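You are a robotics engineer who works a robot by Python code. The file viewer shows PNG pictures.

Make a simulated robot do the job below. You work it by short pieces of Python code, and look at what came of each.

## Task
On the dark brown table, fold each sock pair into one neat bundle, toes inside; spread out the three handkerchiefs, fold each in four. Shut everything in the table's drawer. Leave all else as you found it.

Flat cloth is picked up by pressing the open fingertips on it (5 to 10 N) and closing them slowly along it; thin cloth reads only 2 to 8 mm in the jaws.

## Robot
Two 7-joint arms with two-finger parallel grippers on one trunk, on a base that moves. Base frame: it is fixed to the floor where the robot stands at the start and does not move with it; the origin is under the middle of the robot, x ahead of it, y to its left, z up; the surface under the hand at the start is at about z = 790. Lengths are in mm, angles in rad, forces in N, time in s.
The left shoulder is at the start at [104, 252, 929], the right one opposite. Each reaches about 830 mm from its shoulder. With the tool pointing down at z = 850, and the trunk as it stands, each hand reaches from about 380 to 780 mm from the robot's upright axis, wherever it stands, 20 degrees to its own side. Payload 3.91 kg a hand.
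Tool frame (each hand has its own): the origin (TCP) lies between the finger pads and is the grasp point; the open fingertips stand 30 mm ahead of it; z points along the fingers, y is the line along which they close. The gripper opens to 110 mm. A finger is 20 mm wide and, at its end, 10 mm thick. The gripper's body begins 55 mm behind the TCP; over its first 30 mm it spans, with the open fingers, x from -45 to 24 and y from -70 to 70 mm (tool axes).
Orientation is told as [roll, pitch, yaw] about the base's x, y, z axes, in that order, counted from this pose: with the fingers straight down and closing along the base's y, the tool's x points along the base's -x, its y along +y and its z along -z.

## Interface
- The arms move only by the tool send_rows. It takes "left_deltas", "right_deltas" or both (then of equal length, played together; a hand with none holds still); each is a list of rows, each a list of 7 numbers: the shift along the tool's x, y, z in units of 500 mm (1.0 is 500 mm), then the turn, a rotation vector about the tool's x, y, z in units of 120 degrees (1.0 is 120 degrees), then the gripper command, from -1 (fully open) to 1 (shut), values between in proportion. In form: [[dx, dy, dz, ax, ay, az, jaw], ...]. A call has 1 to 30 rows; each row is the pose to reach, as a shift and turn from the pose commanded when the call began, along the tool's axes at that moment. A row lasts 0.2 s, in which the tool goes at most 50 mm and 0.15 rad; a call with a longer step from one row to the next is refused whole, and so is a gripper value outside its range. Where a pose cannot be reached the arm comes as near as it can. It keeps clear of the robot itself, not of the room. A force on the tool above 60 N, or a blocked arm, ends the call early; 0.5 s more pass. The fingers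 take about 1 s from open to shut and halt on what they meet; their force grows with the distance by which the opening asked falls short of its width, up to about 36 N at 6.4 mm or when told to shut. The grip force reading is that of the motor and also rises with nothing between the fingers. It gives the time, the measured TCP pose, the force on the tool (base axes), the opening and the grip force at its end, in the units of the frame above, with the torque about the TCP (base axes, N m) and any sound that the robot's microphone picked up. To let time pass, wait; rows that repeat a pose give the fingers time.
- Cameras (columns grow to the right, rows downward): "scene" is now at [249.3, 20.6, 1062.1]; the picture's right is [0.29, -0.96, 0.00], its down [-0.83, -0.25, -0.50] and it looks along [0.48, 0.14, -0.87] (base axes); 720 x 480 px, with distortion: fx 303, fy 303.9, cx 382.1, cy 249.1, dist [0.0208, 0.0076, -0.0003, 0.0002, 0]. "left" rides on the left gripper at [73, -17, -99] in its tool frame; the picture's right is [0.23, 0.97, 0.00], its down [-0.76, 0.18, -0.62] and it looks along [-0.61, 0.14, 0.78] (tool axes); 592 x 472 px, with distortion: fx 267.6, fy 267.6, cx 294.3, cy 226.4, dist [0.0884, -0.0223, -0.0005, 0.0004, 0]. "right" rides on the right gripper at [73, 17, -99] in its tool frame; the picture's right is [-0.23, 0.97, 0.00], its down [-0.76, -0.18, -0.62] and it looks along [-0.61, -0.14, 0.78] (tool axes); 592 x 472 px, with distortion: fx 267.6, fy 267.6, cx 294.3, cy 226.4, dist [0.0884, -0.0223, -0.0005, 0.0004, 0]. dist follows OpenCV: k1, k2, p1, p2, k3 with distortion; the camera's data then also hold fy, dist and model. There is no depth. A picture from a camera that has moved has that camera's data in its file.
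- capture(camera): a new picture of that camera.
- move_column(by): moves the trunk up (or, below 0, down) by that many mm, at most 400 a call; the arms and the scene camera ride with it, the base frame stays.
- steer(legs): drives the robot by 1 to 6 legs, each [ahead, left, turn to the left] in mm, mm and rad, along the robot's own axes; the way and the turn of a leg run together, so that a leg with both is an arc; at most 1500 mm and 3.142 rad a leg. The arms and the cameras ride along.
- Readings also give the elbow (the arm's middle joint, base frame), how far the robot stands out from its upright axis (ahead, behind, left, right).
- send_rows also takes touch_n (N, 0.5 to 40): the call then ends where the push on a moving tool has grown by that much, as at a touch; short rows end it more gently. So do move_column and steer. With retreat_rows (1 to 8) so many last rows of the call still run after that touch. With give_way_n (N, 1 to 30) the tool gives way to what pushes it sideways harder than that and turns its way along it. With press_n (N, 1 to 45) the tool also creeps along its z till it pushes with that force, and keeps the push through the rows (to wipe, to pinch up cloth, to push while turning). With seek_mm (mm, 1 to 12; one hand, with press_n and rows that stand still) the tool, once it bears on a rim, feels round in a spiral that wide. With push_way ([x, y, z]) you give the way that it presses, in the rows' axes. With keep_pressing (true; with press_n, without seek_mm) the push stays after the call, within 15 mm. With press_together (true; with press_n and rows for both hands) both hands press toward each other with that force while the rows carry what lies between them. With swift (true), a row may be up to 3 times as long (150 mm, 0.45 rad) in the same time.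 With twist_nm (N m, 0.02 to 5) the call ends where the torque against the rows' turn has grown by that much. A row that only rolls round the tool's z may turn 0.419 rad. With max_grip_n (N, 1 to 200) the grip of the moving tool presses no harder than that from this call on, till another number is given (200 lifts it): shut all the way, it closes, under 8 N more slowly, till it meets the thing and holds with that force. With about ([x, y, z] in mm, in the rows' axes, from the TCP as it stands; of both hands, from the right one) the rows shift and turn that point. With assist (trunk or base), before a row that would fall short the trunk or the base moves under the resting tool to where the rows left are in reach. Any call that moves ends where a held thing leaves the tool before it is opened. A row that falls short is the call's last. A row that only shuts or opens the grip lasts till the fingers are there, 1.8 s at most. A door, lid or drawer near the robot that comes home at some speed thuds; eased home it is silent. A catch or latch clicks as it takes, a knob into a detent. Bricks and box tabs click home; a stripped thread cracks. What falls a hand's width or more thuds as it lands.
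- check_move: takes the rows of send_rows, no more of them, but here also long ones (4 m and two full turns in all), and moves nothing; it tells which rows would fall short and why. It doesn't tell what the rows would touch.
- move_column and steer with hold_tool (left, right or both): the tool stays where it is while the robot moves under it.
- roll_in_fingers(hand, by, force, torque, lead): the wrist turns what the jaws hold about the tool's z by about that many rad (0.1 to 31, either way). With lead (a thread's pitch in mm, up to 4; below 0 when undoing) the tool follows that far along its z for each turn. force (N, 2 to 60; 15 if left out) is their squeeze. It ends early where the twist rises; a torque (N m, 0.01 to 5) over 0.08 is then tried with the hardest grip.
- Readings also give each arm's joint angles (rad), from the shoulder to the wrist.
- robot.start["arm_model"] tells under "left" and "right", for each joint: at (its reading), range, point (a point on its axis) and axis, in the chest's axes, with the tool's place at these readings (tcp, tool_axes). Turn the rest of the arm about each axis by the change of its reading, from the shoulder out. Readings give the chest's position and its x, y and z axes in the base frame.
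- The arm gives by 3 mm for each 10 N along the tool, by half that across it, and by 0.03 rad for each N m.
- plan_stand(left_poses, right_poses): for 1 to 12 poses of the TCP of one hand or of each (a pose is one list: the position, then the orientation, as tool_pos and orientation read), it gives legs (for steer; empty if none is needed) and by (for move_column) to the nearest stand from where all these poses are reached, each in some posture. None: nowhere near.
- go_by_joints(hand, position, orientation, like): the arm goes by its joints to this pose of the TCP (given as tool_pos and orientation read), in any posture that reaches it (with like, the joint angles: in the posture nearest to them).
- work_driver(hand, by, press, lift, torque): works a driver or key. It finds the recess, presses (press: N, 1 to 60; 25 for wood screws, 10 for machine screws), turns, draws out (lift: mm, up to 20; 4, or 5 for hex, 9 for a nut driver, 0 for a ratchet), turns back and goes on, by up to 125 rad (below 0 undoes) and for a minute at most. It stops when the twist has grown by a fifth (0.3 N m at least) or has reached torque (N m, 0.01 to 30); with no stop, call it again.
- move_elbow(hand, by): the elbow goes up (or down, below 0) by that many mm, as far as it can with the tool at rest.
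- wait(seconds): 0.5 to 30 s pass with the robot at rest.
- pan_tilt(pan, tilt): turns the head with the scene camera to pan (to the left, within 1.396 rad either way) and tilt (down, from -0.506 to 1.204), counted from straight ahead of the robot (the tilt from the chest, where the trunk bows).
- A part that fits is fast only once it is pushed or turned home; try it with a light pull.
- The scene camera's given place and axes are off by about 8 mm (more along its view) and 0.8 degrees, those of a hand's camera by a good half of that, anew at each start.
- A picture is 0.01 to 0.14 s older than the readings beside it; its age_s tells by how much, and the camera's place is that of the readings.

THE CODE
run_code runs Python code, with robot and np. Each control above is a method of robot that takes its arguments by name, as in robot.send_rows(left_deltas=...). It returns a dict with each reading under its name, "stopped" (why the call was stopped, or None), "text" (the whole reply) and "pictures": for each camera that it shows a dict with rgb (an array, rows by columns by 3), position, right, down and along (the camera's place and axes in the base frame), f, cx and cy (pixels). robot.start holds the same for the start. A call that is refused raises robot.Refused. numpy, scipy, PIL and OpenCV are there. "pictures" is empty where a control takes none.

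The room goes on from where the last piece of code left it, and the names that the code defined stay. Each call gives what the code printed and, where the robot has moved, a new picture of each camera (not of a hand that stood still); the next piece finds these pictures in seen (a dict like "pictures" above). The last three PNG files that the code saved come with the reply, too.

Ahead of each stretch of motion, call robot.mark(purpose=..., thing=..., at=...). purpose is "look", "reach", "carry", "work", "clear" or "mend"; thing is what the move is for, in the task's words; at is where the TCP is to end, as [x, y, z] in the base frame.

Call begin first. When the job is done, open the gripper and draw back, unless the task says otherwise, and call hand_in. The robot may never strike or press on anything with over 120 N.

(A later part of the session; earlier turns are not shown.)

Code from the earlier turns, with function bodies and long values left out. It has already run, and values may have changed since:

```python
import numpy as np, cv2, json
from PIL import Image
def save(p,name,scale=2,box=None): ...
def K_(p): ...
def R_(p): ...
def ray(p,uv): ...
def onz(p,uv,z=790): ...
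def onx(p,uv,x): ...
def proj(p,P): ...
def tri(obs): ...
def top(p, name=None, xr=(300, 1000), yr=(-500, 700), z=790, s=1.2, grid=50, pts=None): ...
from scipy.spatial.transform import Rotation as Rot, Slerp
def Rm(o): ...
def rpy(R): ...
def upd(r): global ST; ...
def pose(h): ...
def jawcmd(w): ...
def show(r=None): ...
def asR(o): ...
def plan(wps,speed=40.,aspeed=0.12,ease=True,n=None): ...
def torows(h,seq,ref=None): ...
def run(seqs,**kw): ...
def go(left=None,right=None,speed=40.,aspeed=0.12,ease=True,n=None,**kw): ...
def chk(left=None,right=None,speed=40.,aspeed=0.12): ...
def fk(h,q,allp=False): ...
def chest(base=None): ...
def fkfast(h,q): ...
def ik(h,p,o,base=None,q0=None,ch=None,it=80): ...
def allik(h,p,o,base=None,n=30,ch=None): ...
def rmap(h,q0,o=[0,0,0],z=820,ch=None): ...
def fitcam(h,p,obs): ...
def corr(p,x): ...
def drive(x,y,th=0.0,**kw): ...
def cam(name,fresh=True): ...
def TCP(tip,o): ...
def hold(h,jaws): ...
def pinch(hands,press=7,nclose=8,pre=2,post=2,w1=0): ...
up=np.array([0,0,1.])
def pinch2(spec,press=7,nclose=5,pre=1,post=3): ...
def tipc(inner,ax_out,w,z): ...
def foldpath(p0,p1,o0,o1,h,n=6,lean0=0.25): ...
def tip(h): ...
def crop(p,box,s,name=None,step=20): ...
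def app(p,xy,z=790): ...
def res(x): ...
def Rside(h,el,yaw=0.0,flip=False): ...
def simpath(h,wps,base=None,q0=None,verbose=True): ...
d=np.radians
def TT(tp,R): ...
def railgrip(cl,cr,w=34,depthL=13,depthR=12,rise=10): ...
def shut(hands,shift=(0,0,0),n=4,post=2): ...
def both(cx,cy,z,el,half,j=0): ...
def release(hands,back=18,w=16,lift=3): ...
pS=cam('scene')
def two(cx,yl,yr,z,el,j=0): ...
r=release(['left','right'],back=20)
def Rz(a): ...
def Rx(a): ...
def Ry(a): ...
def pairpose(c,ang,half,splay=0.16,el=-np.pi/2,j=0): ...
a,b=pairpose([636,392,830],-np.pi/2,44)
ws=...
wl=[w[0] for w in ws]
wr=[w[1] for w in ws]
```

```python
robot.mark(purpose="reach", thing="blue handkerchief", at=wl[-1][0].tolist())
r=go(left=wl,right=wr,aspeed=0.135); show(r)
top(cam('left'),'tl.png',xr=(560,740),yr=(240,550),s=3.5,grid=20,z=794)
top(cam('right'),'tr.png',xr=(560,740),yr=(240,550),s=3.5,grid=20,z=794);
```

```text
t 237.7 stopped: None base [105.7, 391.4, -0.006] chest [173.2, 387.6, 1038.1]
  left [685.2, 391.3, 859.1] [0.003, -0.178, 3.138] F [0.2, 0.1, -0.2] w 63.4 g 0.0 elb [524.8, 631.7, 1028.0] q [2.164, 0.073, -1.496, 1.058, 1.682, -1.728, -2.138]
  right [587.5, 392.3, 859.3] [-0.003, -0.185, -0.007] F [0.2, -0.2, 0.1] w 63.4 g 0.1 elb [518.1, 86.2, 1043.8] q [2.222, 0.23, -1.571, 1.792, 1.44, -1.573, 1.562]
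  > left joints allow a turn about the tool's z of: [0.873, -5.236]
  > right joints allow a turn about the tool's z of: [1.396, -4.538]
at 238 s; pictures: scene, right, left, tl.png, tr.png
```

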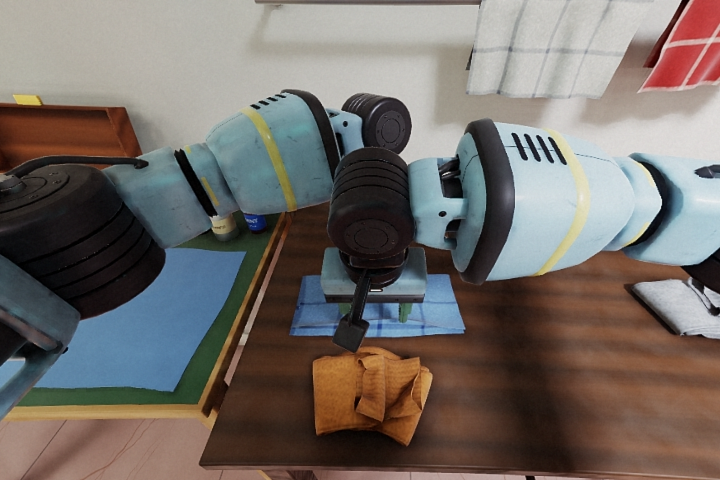

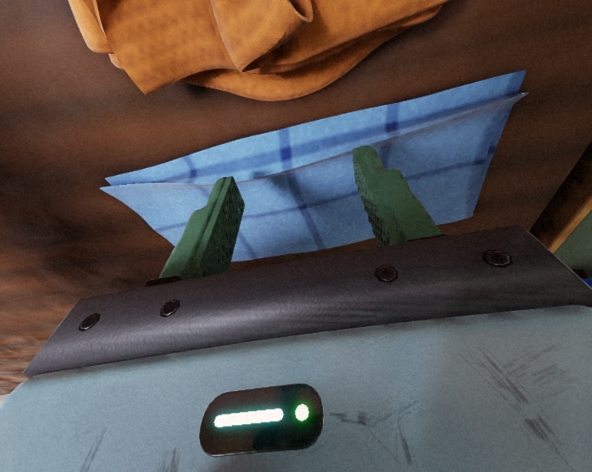

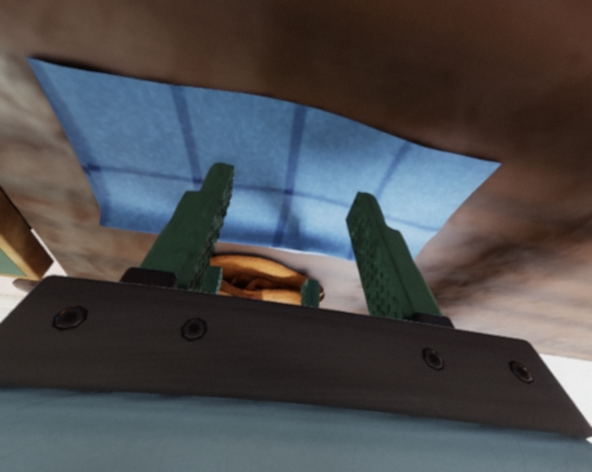

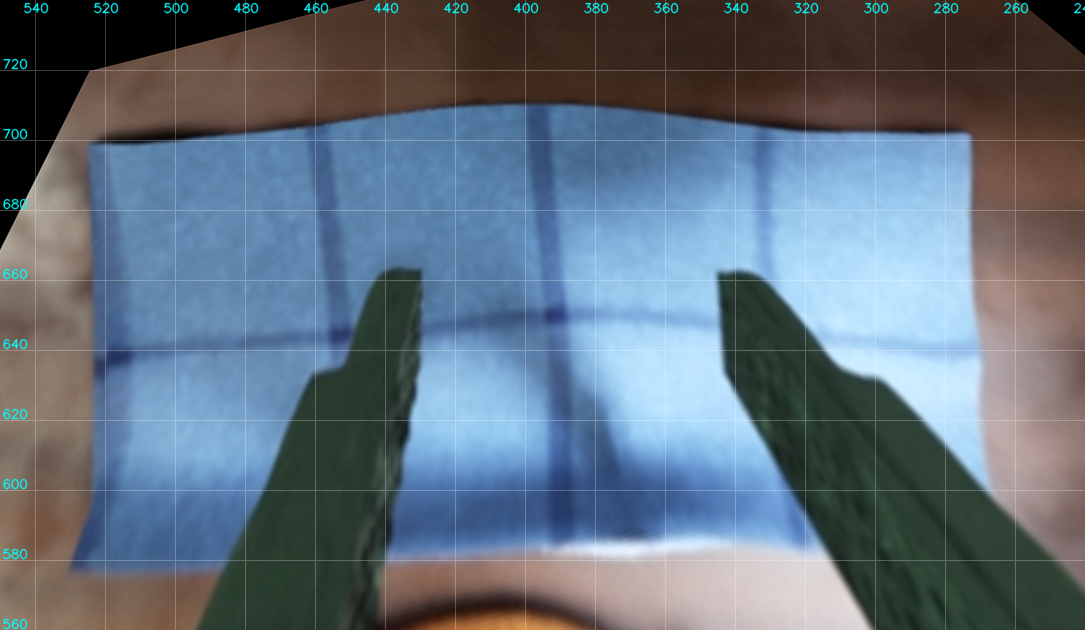

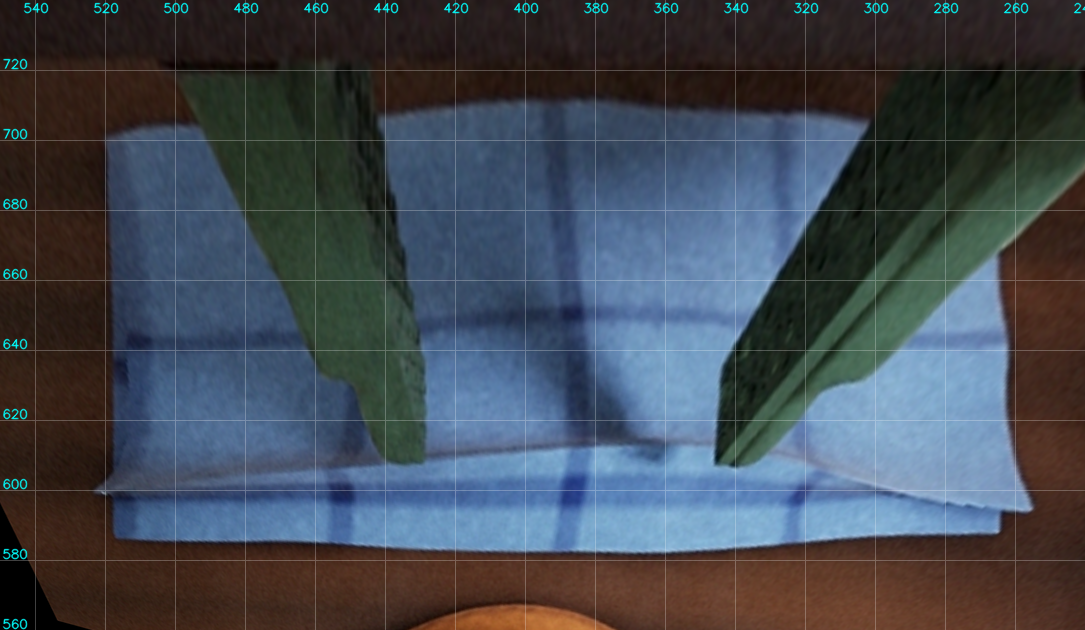

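```python
def pairxy(tl,tr,ang,splay=0.18,el=-np.pi/2,j=0):
    a,b=pairpose([0,0,0],ang,0,splay,el,j)
    return (TT(tl,a[1]),a[1],j),(TT(tr,b[1]),b[1],j)
def pinchv(hands,press=9,nclose=11,pre=1,post=0,shift=None):
    return pinch(hands,press,nclose,pre,post)
A_=-np.pi/2
ws=[pairxy([712,397,815],[624,390,808],A_,j=62),pairxy([706,397,808],[616,390,801],A_,j=62),pairxy([682,397,803],[594,390,800],A_,j=62)]
wl=[w[0] for w in ws]; wr=[w[1] for w in ws]
c=chk(left=wl,right=wr,speed=12)
if 'every row' in c['text']:
    robot.mark(purpose="work", thing="blue handkerchief", at=wl[-1][0].tolist())
    r=go(left=wl,right=wr,speed=12); show(r)
    top(cam('left'),'tl.png',xr=(560,740),yr=(240,550),s=3.5,grid=20,z=794)
    top(cam('right'),'tr.png',xr=(560,740),yr=(240,550),s=3.5,grid=20,z=794)
    print(pose('left')[1].T@[0,0,-1],pose('right')[1].T@[0,0,-1])
```

```text
8 rows: every row is in reach
t 239.6 stopped: None base [105.7, 391.3, -0.006] chest [173.2, 387.5, 1038.1]
  left [687.7, 396.9, 833.1] [-0.005, -0.178, -3.141] F [-0.1, 0.1, -0.1] w 63.4 g 0.0 elb [525.0, 634.9, 1017.9] q [2.138, 0.082, -1.538, 1.058, 1.674, -1.684, -2.152]
  right [588.6, 389.4, 830.3] [0.007, -0.176, 0.002] F [0.6, -0.1, -0.2] w 60.5 g 0.1 elb [516.9, 81.9, 1028.1] q [2.176, 0.244, -1.607, 1.796, 1.395, -1.524, 1.55]
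  > left joints allow a turn about the tool's z of: [0.698, -5.236]
  > right joints allow a turn about the tool's z of: [1.571, -4.538]
[0.18 0.   0.98] [ 0.18 -0.01  0.98]
at 240 s; pictures: scene, right, left, tl.png, tr.png
```

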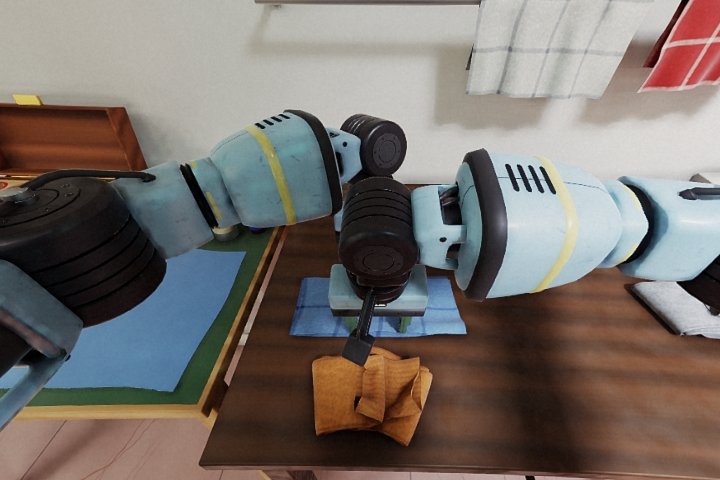

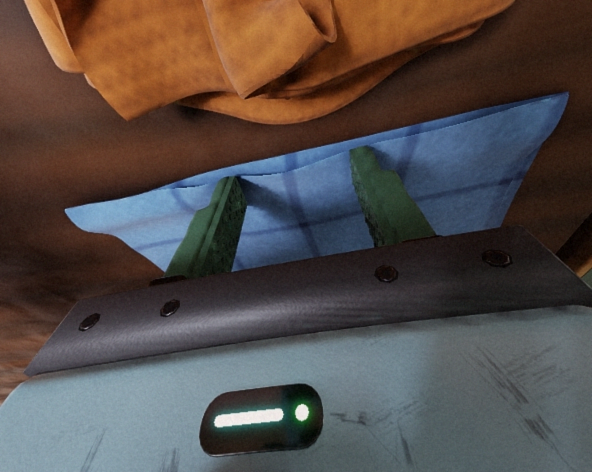

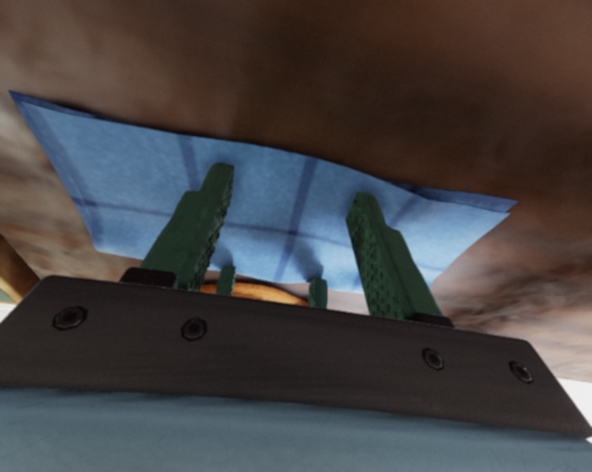

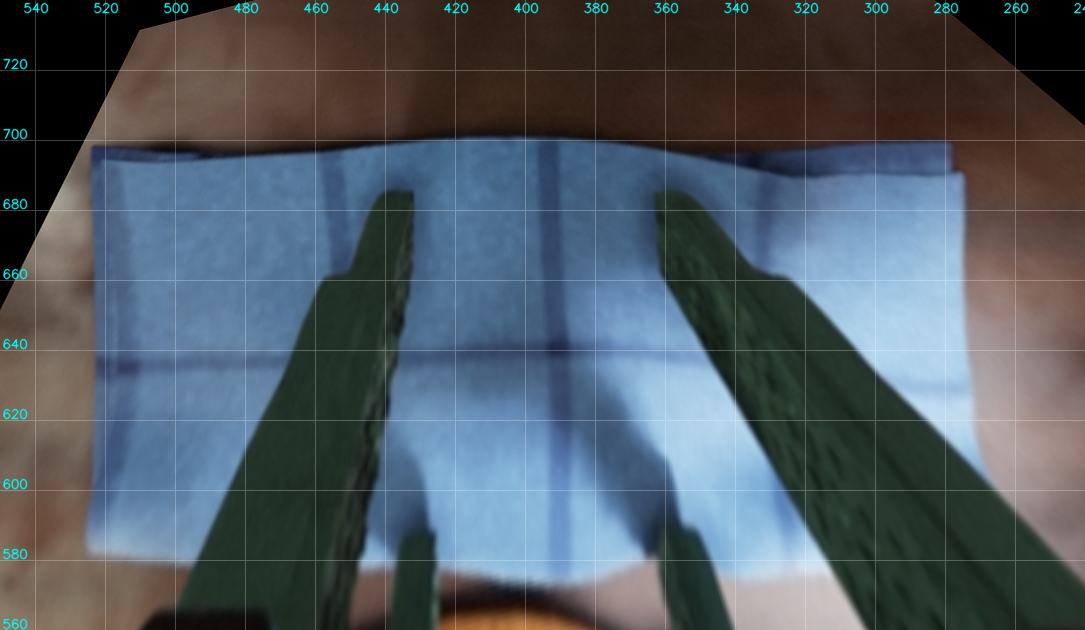

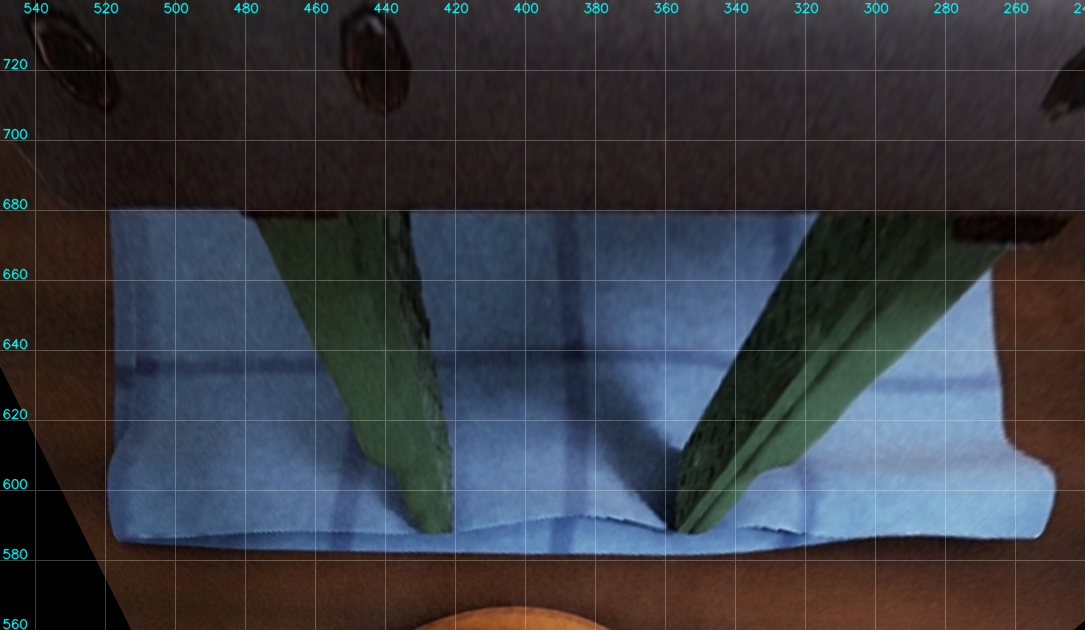

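```python
robot.mark(purpose="work", thing="blue handkerchief", at=[688,397,825])
r=pinch(['left','right'],press=9,nclose=10,pre=1,post=0); show(r)
Image.fromarray(np.hstack([crop(cam('left'),(160,90,440,290),2.5),crop(cam('right'),(150,90,430,290),2.5)])).save('b.png')
```

```text
t 244.1 stopped: None base [105.7, 391.3, -0.006] chest [171.9, 387.5, 1038.4]
  left [687.1, 397.0, 824.0] [-0.005, -0.175, -3.14] F [-0.1, -0.4, 9.0] w 9.4 g 35.0 elb [524.8, 635.2, 1012.0] q [2.119, 0.082, -1.536, 1.056, 1.656, -1.674, -2.154]
  right [588.4, 389.4, 824.3] [0.005, -0.178, 0.0] F [1.3, -0.7, 8.1] w 2.7 g 32.2 elb [518.0, 81.8, 1024.0] q [2.162, 0.243, -1.613, 1.792, 1.379, -1.52, 1.552]
  > left joints allow a turn about the tool's z of: [0.698, -5.236]
  > right joints allow a turn about the tool's z of: [1.571, -4.538]
at 244 s; pictures: scene, right, left, b.png
```

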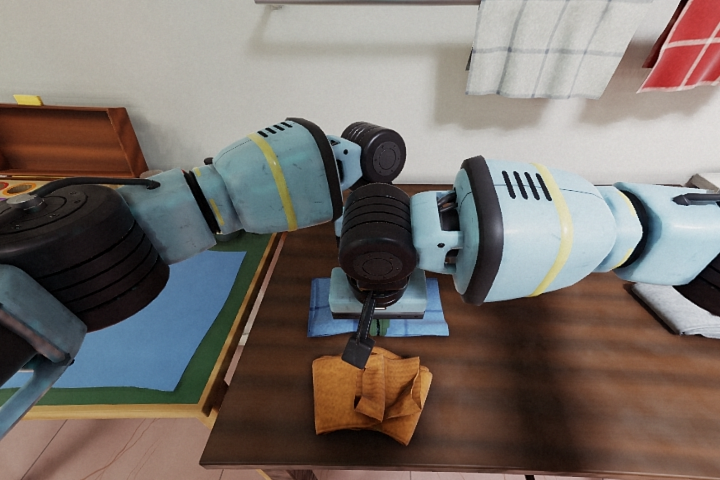

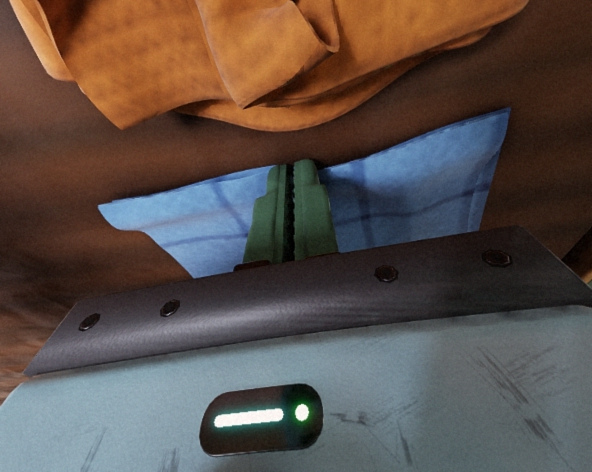

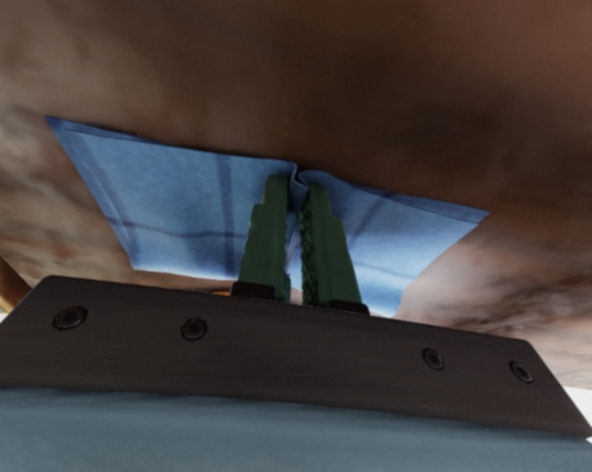

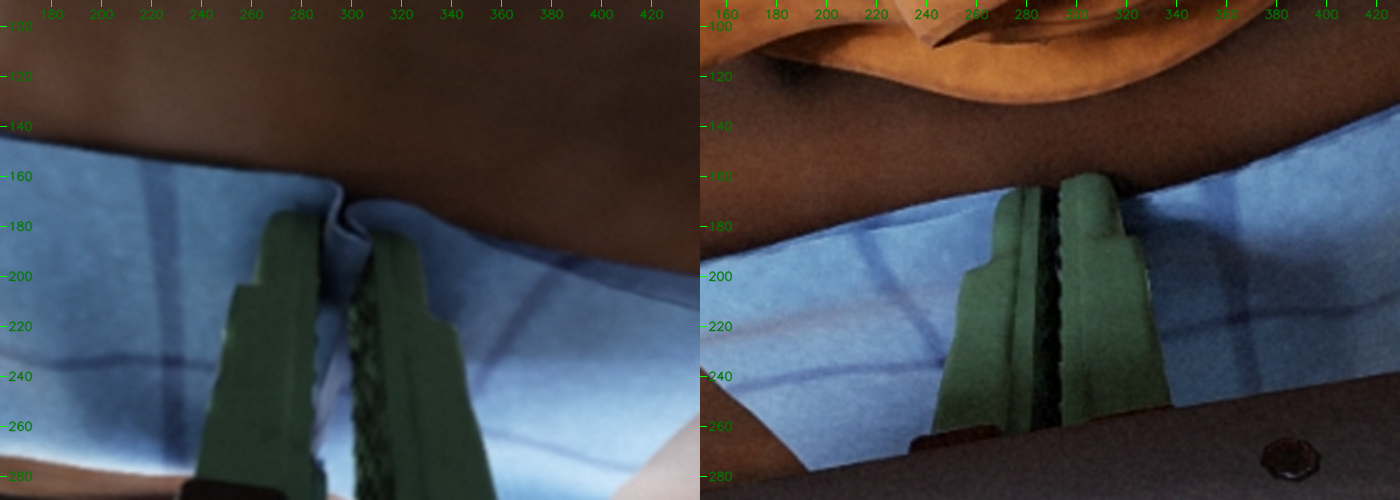

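```python
def pp(c,ang,half,el=-np.pi/2,splay=0.18,j=0,dy=0):
    c=np.array(c,float); v=Rz(ang)@np.array([0,half,0])
    return pairxy(c+v+[0,dy,0],c-v-[0,dy,0],ang,splay,el,j)
ws=[pp([640,393,845],A_,44.5,dy=3.5),pp([655,393,905],A_+0.1,44.5,dy=3.5),pp([700,393,922],-0.7,45,dy=2),pp([745,393,922],0,46,d(-80))]
wl=[w[0] for w in ws]; wr=[w[1] for w in ws]
c=chk(left=wl,right=wr,speed=24,aspeed=0.11)
if 'every row' in c['text']:
    robot.mark(purpose="work", thing="blue handkerchief", at=wl[-1][0].tolist())
    r=go(left=wl,right=wr,speed=24,aspeed=0.11); show(r)
    crop(cam('scene'),(300,150,450,290),6,'a.png')
```

```text
21 rows: every row is in reach
t 248.6 stopped: None base [105.7, 391.3, -0.006] chest [173.1, 387.4, 1038.3]
  left [740.7, 444.7, 946.5] [0.175, -0.178, -1.599] F [0.2, 0.1, 0.1] w 9.0 g 34.1 elb [514.0, 712.1, 1076.1] q [2.309, 0.316, -1.477, 1.265, 1.621, -1.496, -0.613]
  right [740.6, 342.3, 945.9] [-0.174, -0.178, 1.607] F [0.2, 0.2, -0.2] w 2.7 g 32.0 elb [514.9, 77.0, 1063.9] q [2.267, 0.257, -1.401, 1.223, 1.559, -1.538, -0.623]
  > left joints allow a turn about the tool's z of: [2.269, -3.665]
  > right joints allow a turn about the tool's z of: [3.491, -2.269]
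at 249 s; pictures: scene, right, left, a.png
```

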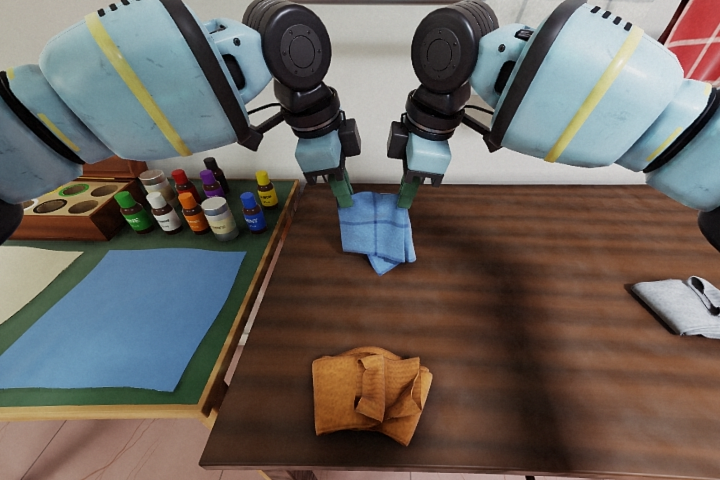

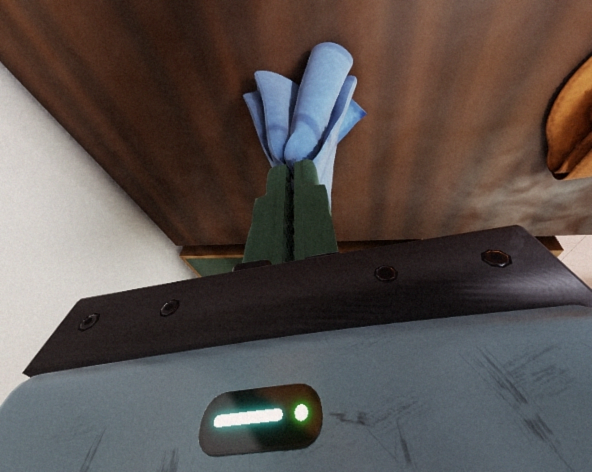

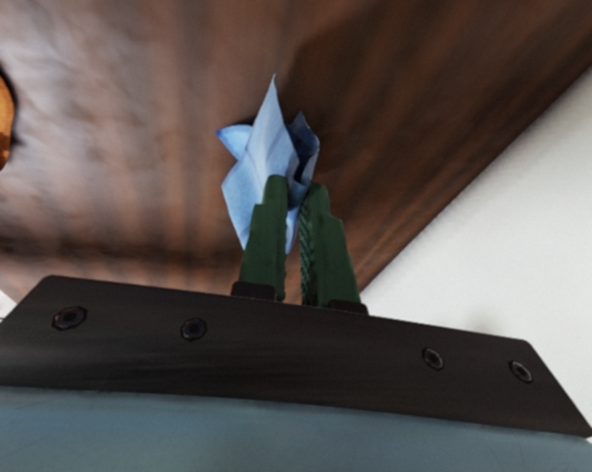

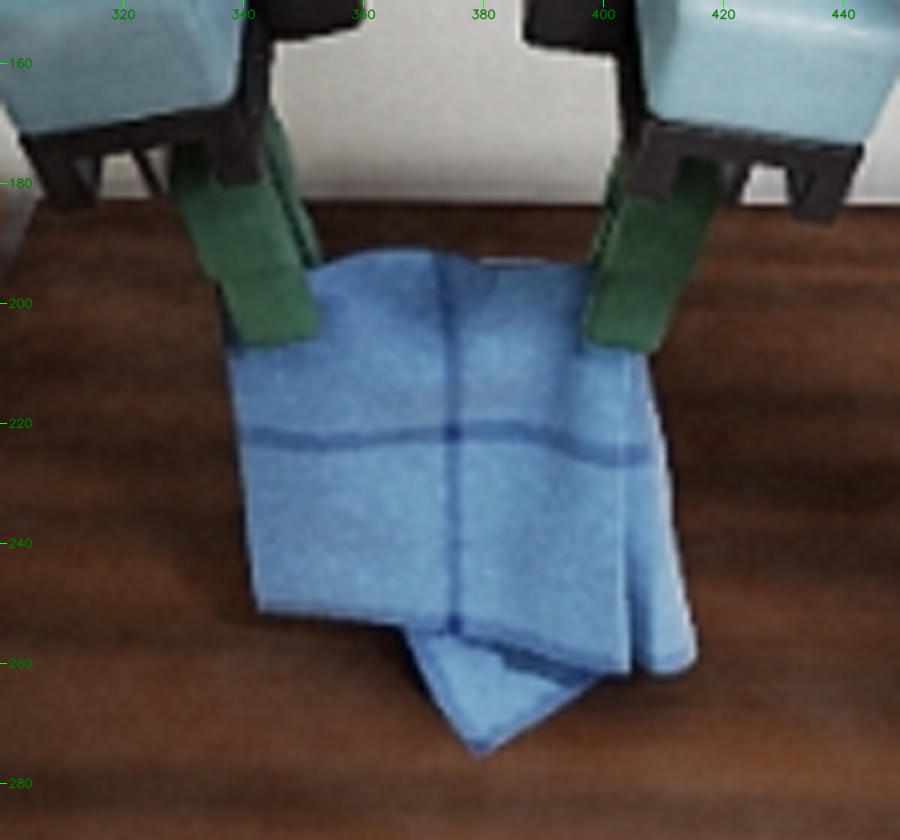

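```python
robot.mark(purpose="mend", thing="blue handkerchief", at=[700,430,1120])
p,R=pose('right')
r=run({'right':[(p,R,14),(p,R,26),(p+[0,-6,4],R,28),(p+[0,-25,18],R,28)]})
oL=[0,-0.15,0]
Rr=Rm([0,-1.0,0.75])
wl=[(TT([735,440,985],Rm([0.05,-0.15,-1.1])),Rm([0.05,-0.15,-1.1]),0),(TT([700,430,1095],Rm(oL)),Rm(oL),0)]
wr=[([700,260,965],Rm([-0.1,-0.35,1.3]),36),(TT([640,290,930],Rr),Rr,40)]
c=chk(left=wl,right=wr,speed=25)
if 'every row' in c['text']:
    r=go(left=wl,right=wr,speed=25); show(r)
    crop(cam('scene'),(270,50,450,290),4,'a.png')
```

```text
16 rows: every row is in reach
t 255.1 stopped: None base [105.7, 391.3, -0.006] chest [173.1, 387.6, 1037.9]
  left [695.6, 430.3, 1124.8] [0.002, -0.15, -0.002] F [0.2, 0.1, 0.1] w 2.5 g 9.4 elb [483.0, 645.1, 1189.1] q [2.672, 0.112, -1.491, 0.976, 1.801, -1.862, 0.918]
  right [621.9, 272.3, 946.2] [-0.003, -0.999, 0.754] F [1.2, 1.3, 0.6] w 39.7 g 0.0 elb [399.0, -120.1, 984.1] q [1.923, 0.946, -1.21, 2.292, 0.984, -0.953, 0.693]
  > left joints allow a turn about the tool's z of: [3.84, -2.094]
  > right joints allow a turn about the tool's z of: [3.316, -4.538]
at 256 s; pictures: scene, right, left, a.png
```

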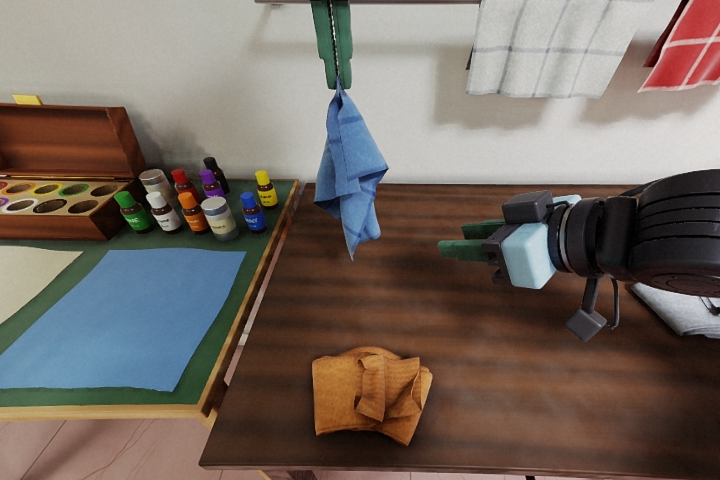

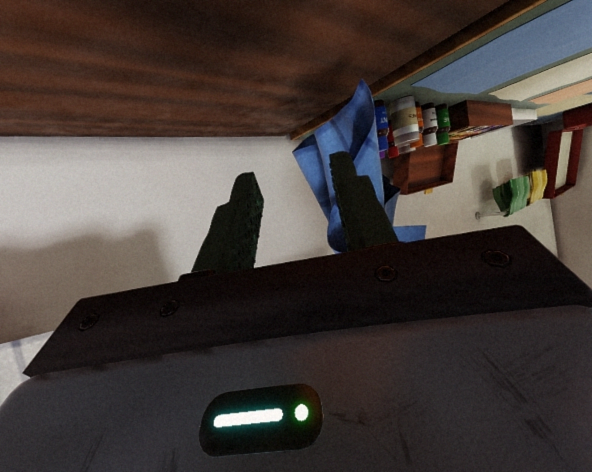

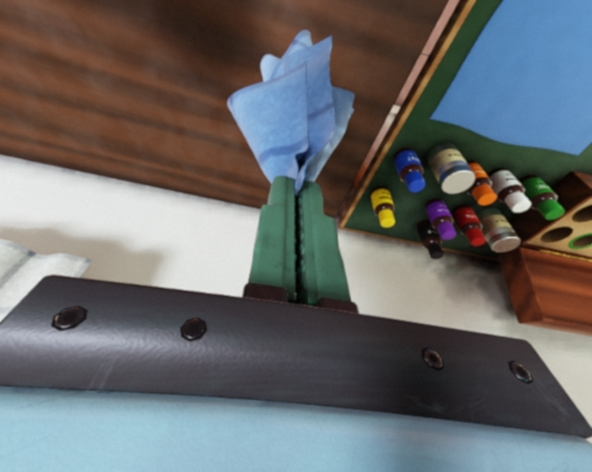

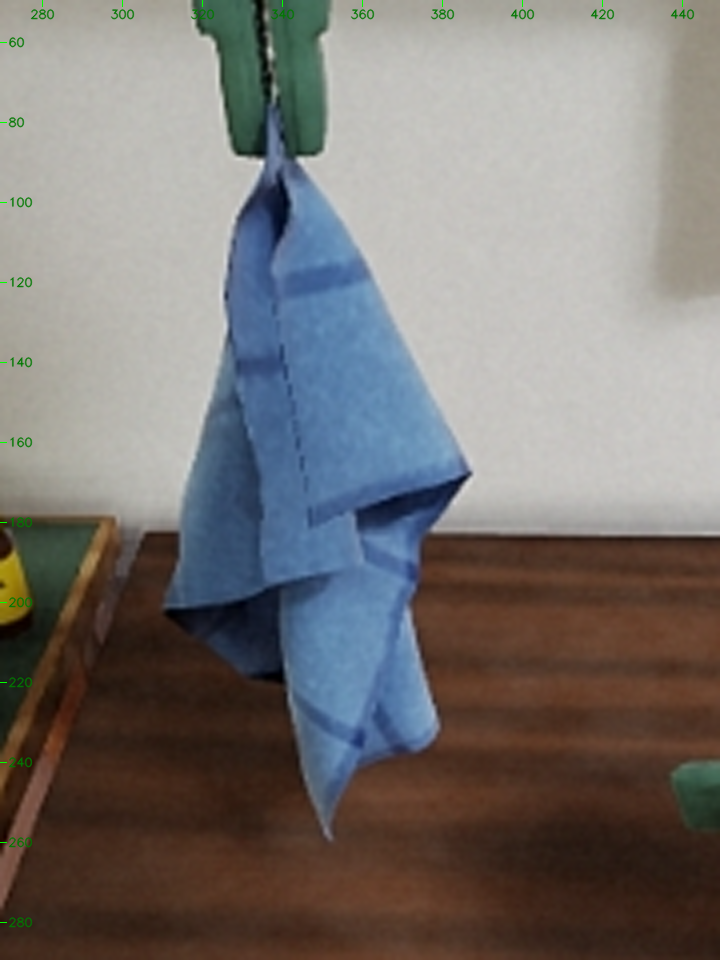

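```python
Sa,La,Ra=cam('scene'),cam('left'),cam('right')
Image.fromarray(np.hstack([crop(La,(215,15,375,205),4),crop(Ra,(280,65,440,255),4)])).save('b.png')
print(Ra['position'])
print('D',*tri([(Sa,np.array((352,259.))),(Ra,np.array((362,79.)))]))
print('A',*tri([(Sa,np.array((347,181.))),(La,np.array((305,63.)))]))
print('B',*tri([(Sa,np.array((336,196.))),(La,np.array((331,35.)))]))
```

```text
[521.72 201.11 942.63]
D [693.59 431.68 840.9 ] [array([ 0.1, -0.3]), array([ 0.3, -0.4])]
A [667.88 426.75 999.91] [array([-1.1,  0. ]), array([-2. , -0.3])]
B [652.28 439.94 988.71] [array([-1.3, -0.1]), array([-2.3, -0.4])]
at 257 s; pictures: b.png
```

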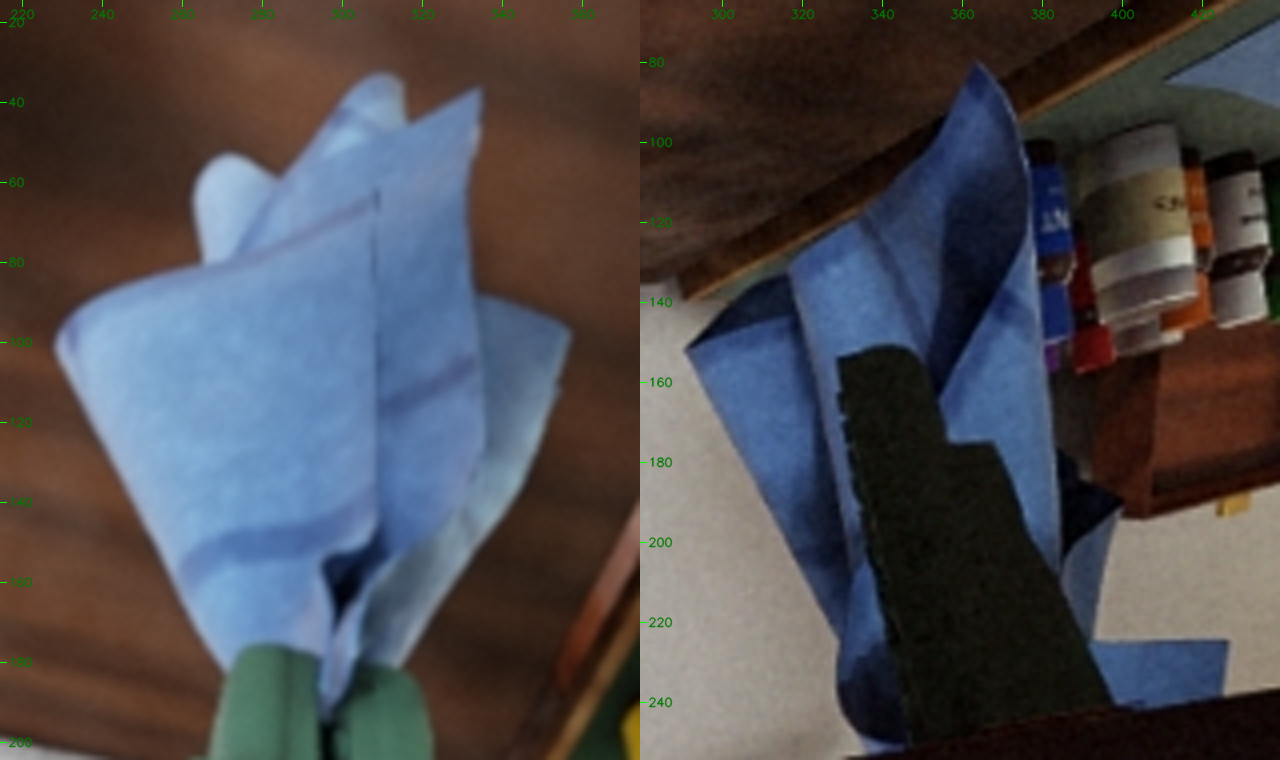

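```python
tl=tip('left'); Rl=Rz(1.3)@pose('left')[1]
B=tl+Rz(1.3)@(np.array([652.3,440,988.7])-tl); dirB=Rz(1.3)@np.array([0.88,-0.47,0]); yawB=np.arctan2(dirB[1],dirB[0]); print(B,yawB)
Rr=Rm([0,-np.pi/2,yawB])
wl=[(TT(tl,Rl),Rl,0)]; wr=[(TT(B-dirB*45+up*8,Rr),Rr,36)]
c=chk(left=wl,right=wr,speed=25,aspeed=0.1)
if 'every row' in c['text']:
    robot.mark(purpose="mend", thing="blue handkerchief", at=wr[-1][0].tolist())
    r=go(left=wl,right=wr,speed=25,aspeed=0.1); show(r)
    Sa,La,Ra=cam('scene'),cam('left'),cam('right')
    Image.fromarray(np.hstack([crop(Sa,(290,80,450,270),4),crop(Ra,(210,60,370,250),4)])).save('b.png')
```

```text
[678.   386.89 988.7 ] 0.8094530511730905
15 rows: every row is in reach
t 260.2 stopped: None base [105.7, 391.3, -0.006] chest [173.1, 387.7, 1036.9]
  left [699.1, 426.0, 1124.8] [0.002, -0.143, 1.302] F [-0.1, 0.0, -0.3] w 2.5 g 10.0 elb [476.9, 582.9, 1189.9] q [2.695, -0.072, -1.587, 0.658, 1.813, -2.016, 2.053]
  right [626.0, 332.7, 997.1] [-2.979, -1.567, -2.499] F [1.3, 2.4, 0.6] w 36.8 g 0.0 elb [406.0, -82.8, 899.1] q [1.585, 0.785, -1.021, 2.313, 0.258, -0.648, 0.977]
  > left joints allow a turn about the tool's z of: [5.061, -0.873]
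  > right joints allow a turn about the tool's z of: [3.316, -5.585]
at 261 s; pictures: scene, right, left, b.png
```

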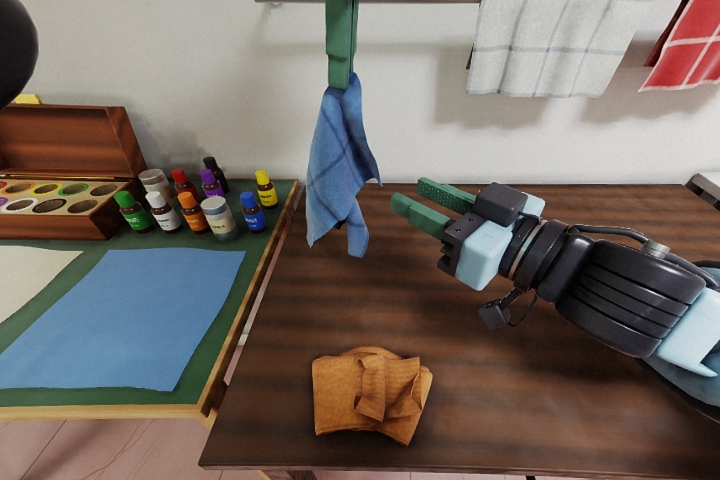

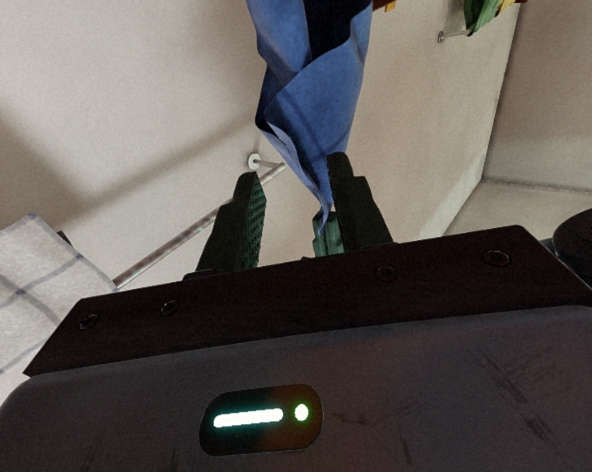

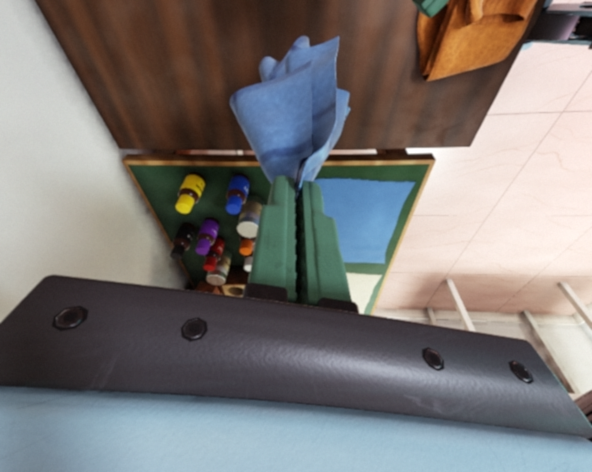

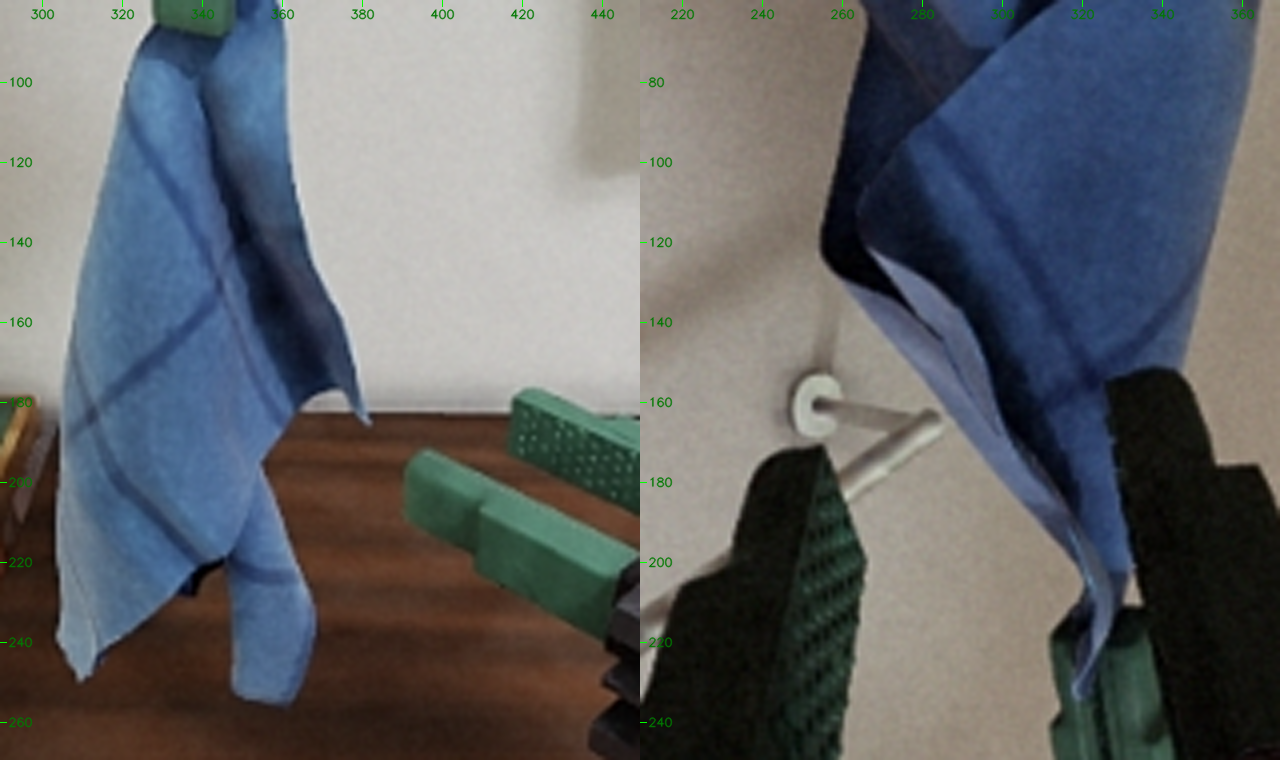

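```python
crop(La,(270,20,370,120),6,'a.png')
n=np.array
print('B',*tri([(Sa,n((382,186.))),(La,n((339,37.))),(Ra,n((265.5,120.5)))]))
print('B2',*tri([(Sa,n((382,186.))),(Ra,n((265.5,120.5)))]))
print('B3',*tri([(Sa,n((382,186.))),(La,n((339,37.)))]))
print('A',*tri([(La,n((312,66.))),(Ra,n((289,146.)))]))
print('A2',*tri([(La,n((312,66.))),(Ra,n((275,133.)))]))
print('notch',*tri([(Sa,n((374,177.))),(Ra,n((264,110.)))]))
print(tip('right'))
```

```text
B [679.36 382.4  981.58] [array([0.1, 2.4]), array([-11.4, -11.9]), array([15.7,  4.1])]
B2 [691.6  381.64 978.49] [array([ 0.6, -0.6]), array([ 0.9, -1.4])]
B3 [671.97 384.78 990.2 ] [array([-1.8, -0.5]), array([ 0.7, -4.6])]
A [ 691.33  396.87 1003.79] [array([-2.2, -2.8]), array([ 2.8, -0.1])]
A2 [694.28 395.9  993.76] [array([-6.8, -9.2]), array([ 9.7, -0.3])]
notch [710.19 394.29 979.32] [array([-0.7,  0.7]), array([-1.1,  1.7])]
[646.79 354.33 997.21]
at 261 s; pictures: a.png
```

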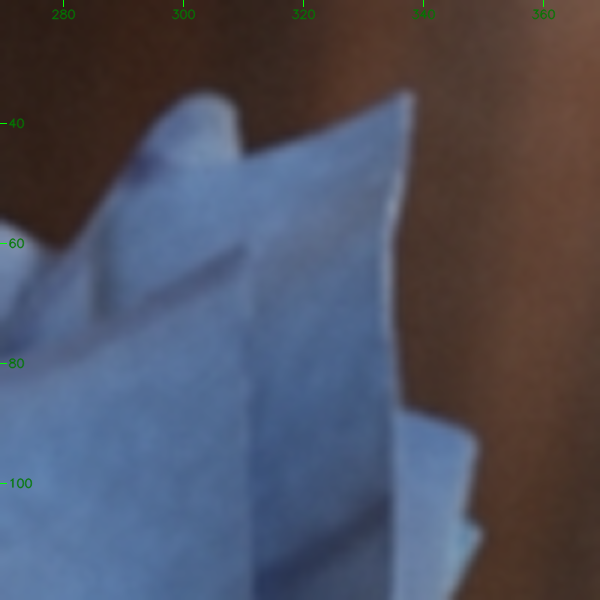

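```python
B,e=tri([(Sa,n((382,186.))),(La,n((338,35.)))]); print(B,e,proj(Ra,B))
im=crop(Ra,(230,80,350,200),7)
for t in np.linspace(120,260,15):
    for P,uv,col in ((La,(338,35),(255,0,0)),(La,(311,61),(0,255,0))):
        q=proj(Ra,P['position']+ray(P,uv)[0]*t); cv2.circle(im,(int((q[0]-230+.5)*7),int((q[1]-80+.5)*7)),3,col,-1)
for t in np.linspace(350,430,9):
    q=proj(Ra,Sa['position']+ray(Sa,(382,186))[0]*t); cv2.circle(im,(int((q[0]-230+.5)*7),int((q[1]-80+.5)*7)),3,(255,255,0),-1)
Image.fromarray(np.clip((im/255.)**0.6*255,0,255).astype(np.uint8)).save('a.png')
```

```text
[672.7  384.32 989.61] [array([-1.4, -0.4]), array([ 0.5, -3.7])] [293.62 136.81]
at 261 s; pictures: a.png
```

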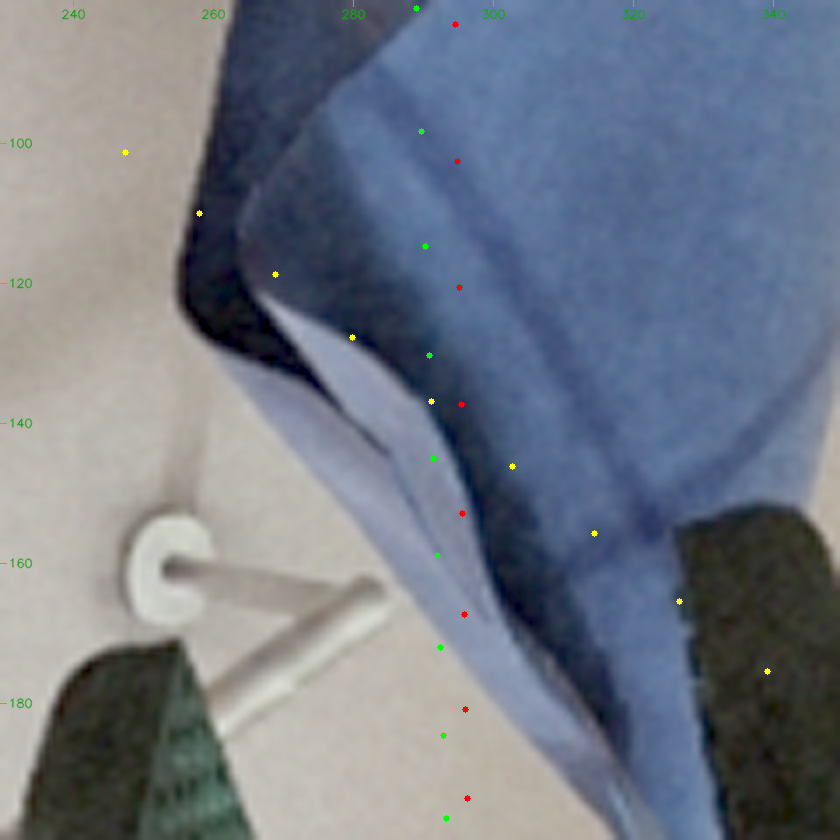

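```python
B=np.array([673.5,384,989.]); Rr=Rm([0,-np.pi/2,0.72]); tp=B+Rr[:,2]*13+up*7
robot.mark(purpose="mend", thing="blue handkerchief", at=TT(tp,Rr).tolist())
r=go(right=[(TT(tp,Rr),Rr,32)],speed=14)
r=shut(['right'],n=3,post=2); show(r)
Image.fromarray(np.hstack([crop(cam('scene'),(290,80,450,270),4),crop(cam('right'),(210,60,370,250),4)])).save('b.png')
```

```text
t 264.2 stopped: None base [105.7, 391.3, -0.006] chest [173.1, 387.7, 1036.9]
  left [699.0, 425.8, 1124.9] [0.002, -0.143, 1.301] F [-0.2, 0.0, -0.2] w 2.5 g 10.0 elb [476.9, 582.9, 1189.9] q [2.695, -0.072, -1.587, 0.658, 1.813, -2.016, 2.053]
  right [660.4, 372.7, 994.9] [1.194, -1.567, -0.473] F [1.2, 2.7, 0.8] w 1.7 g 35.6 elb [440.1, -29.0, 879.9] q [1.597, 0.585, -1.035, 2.182, 0.162, -0.777, 0.963]
  > right joints allow a turn about the tool's z of: [2.967, -5.76]
at 264 s; pictures: scene, right, b.png
```

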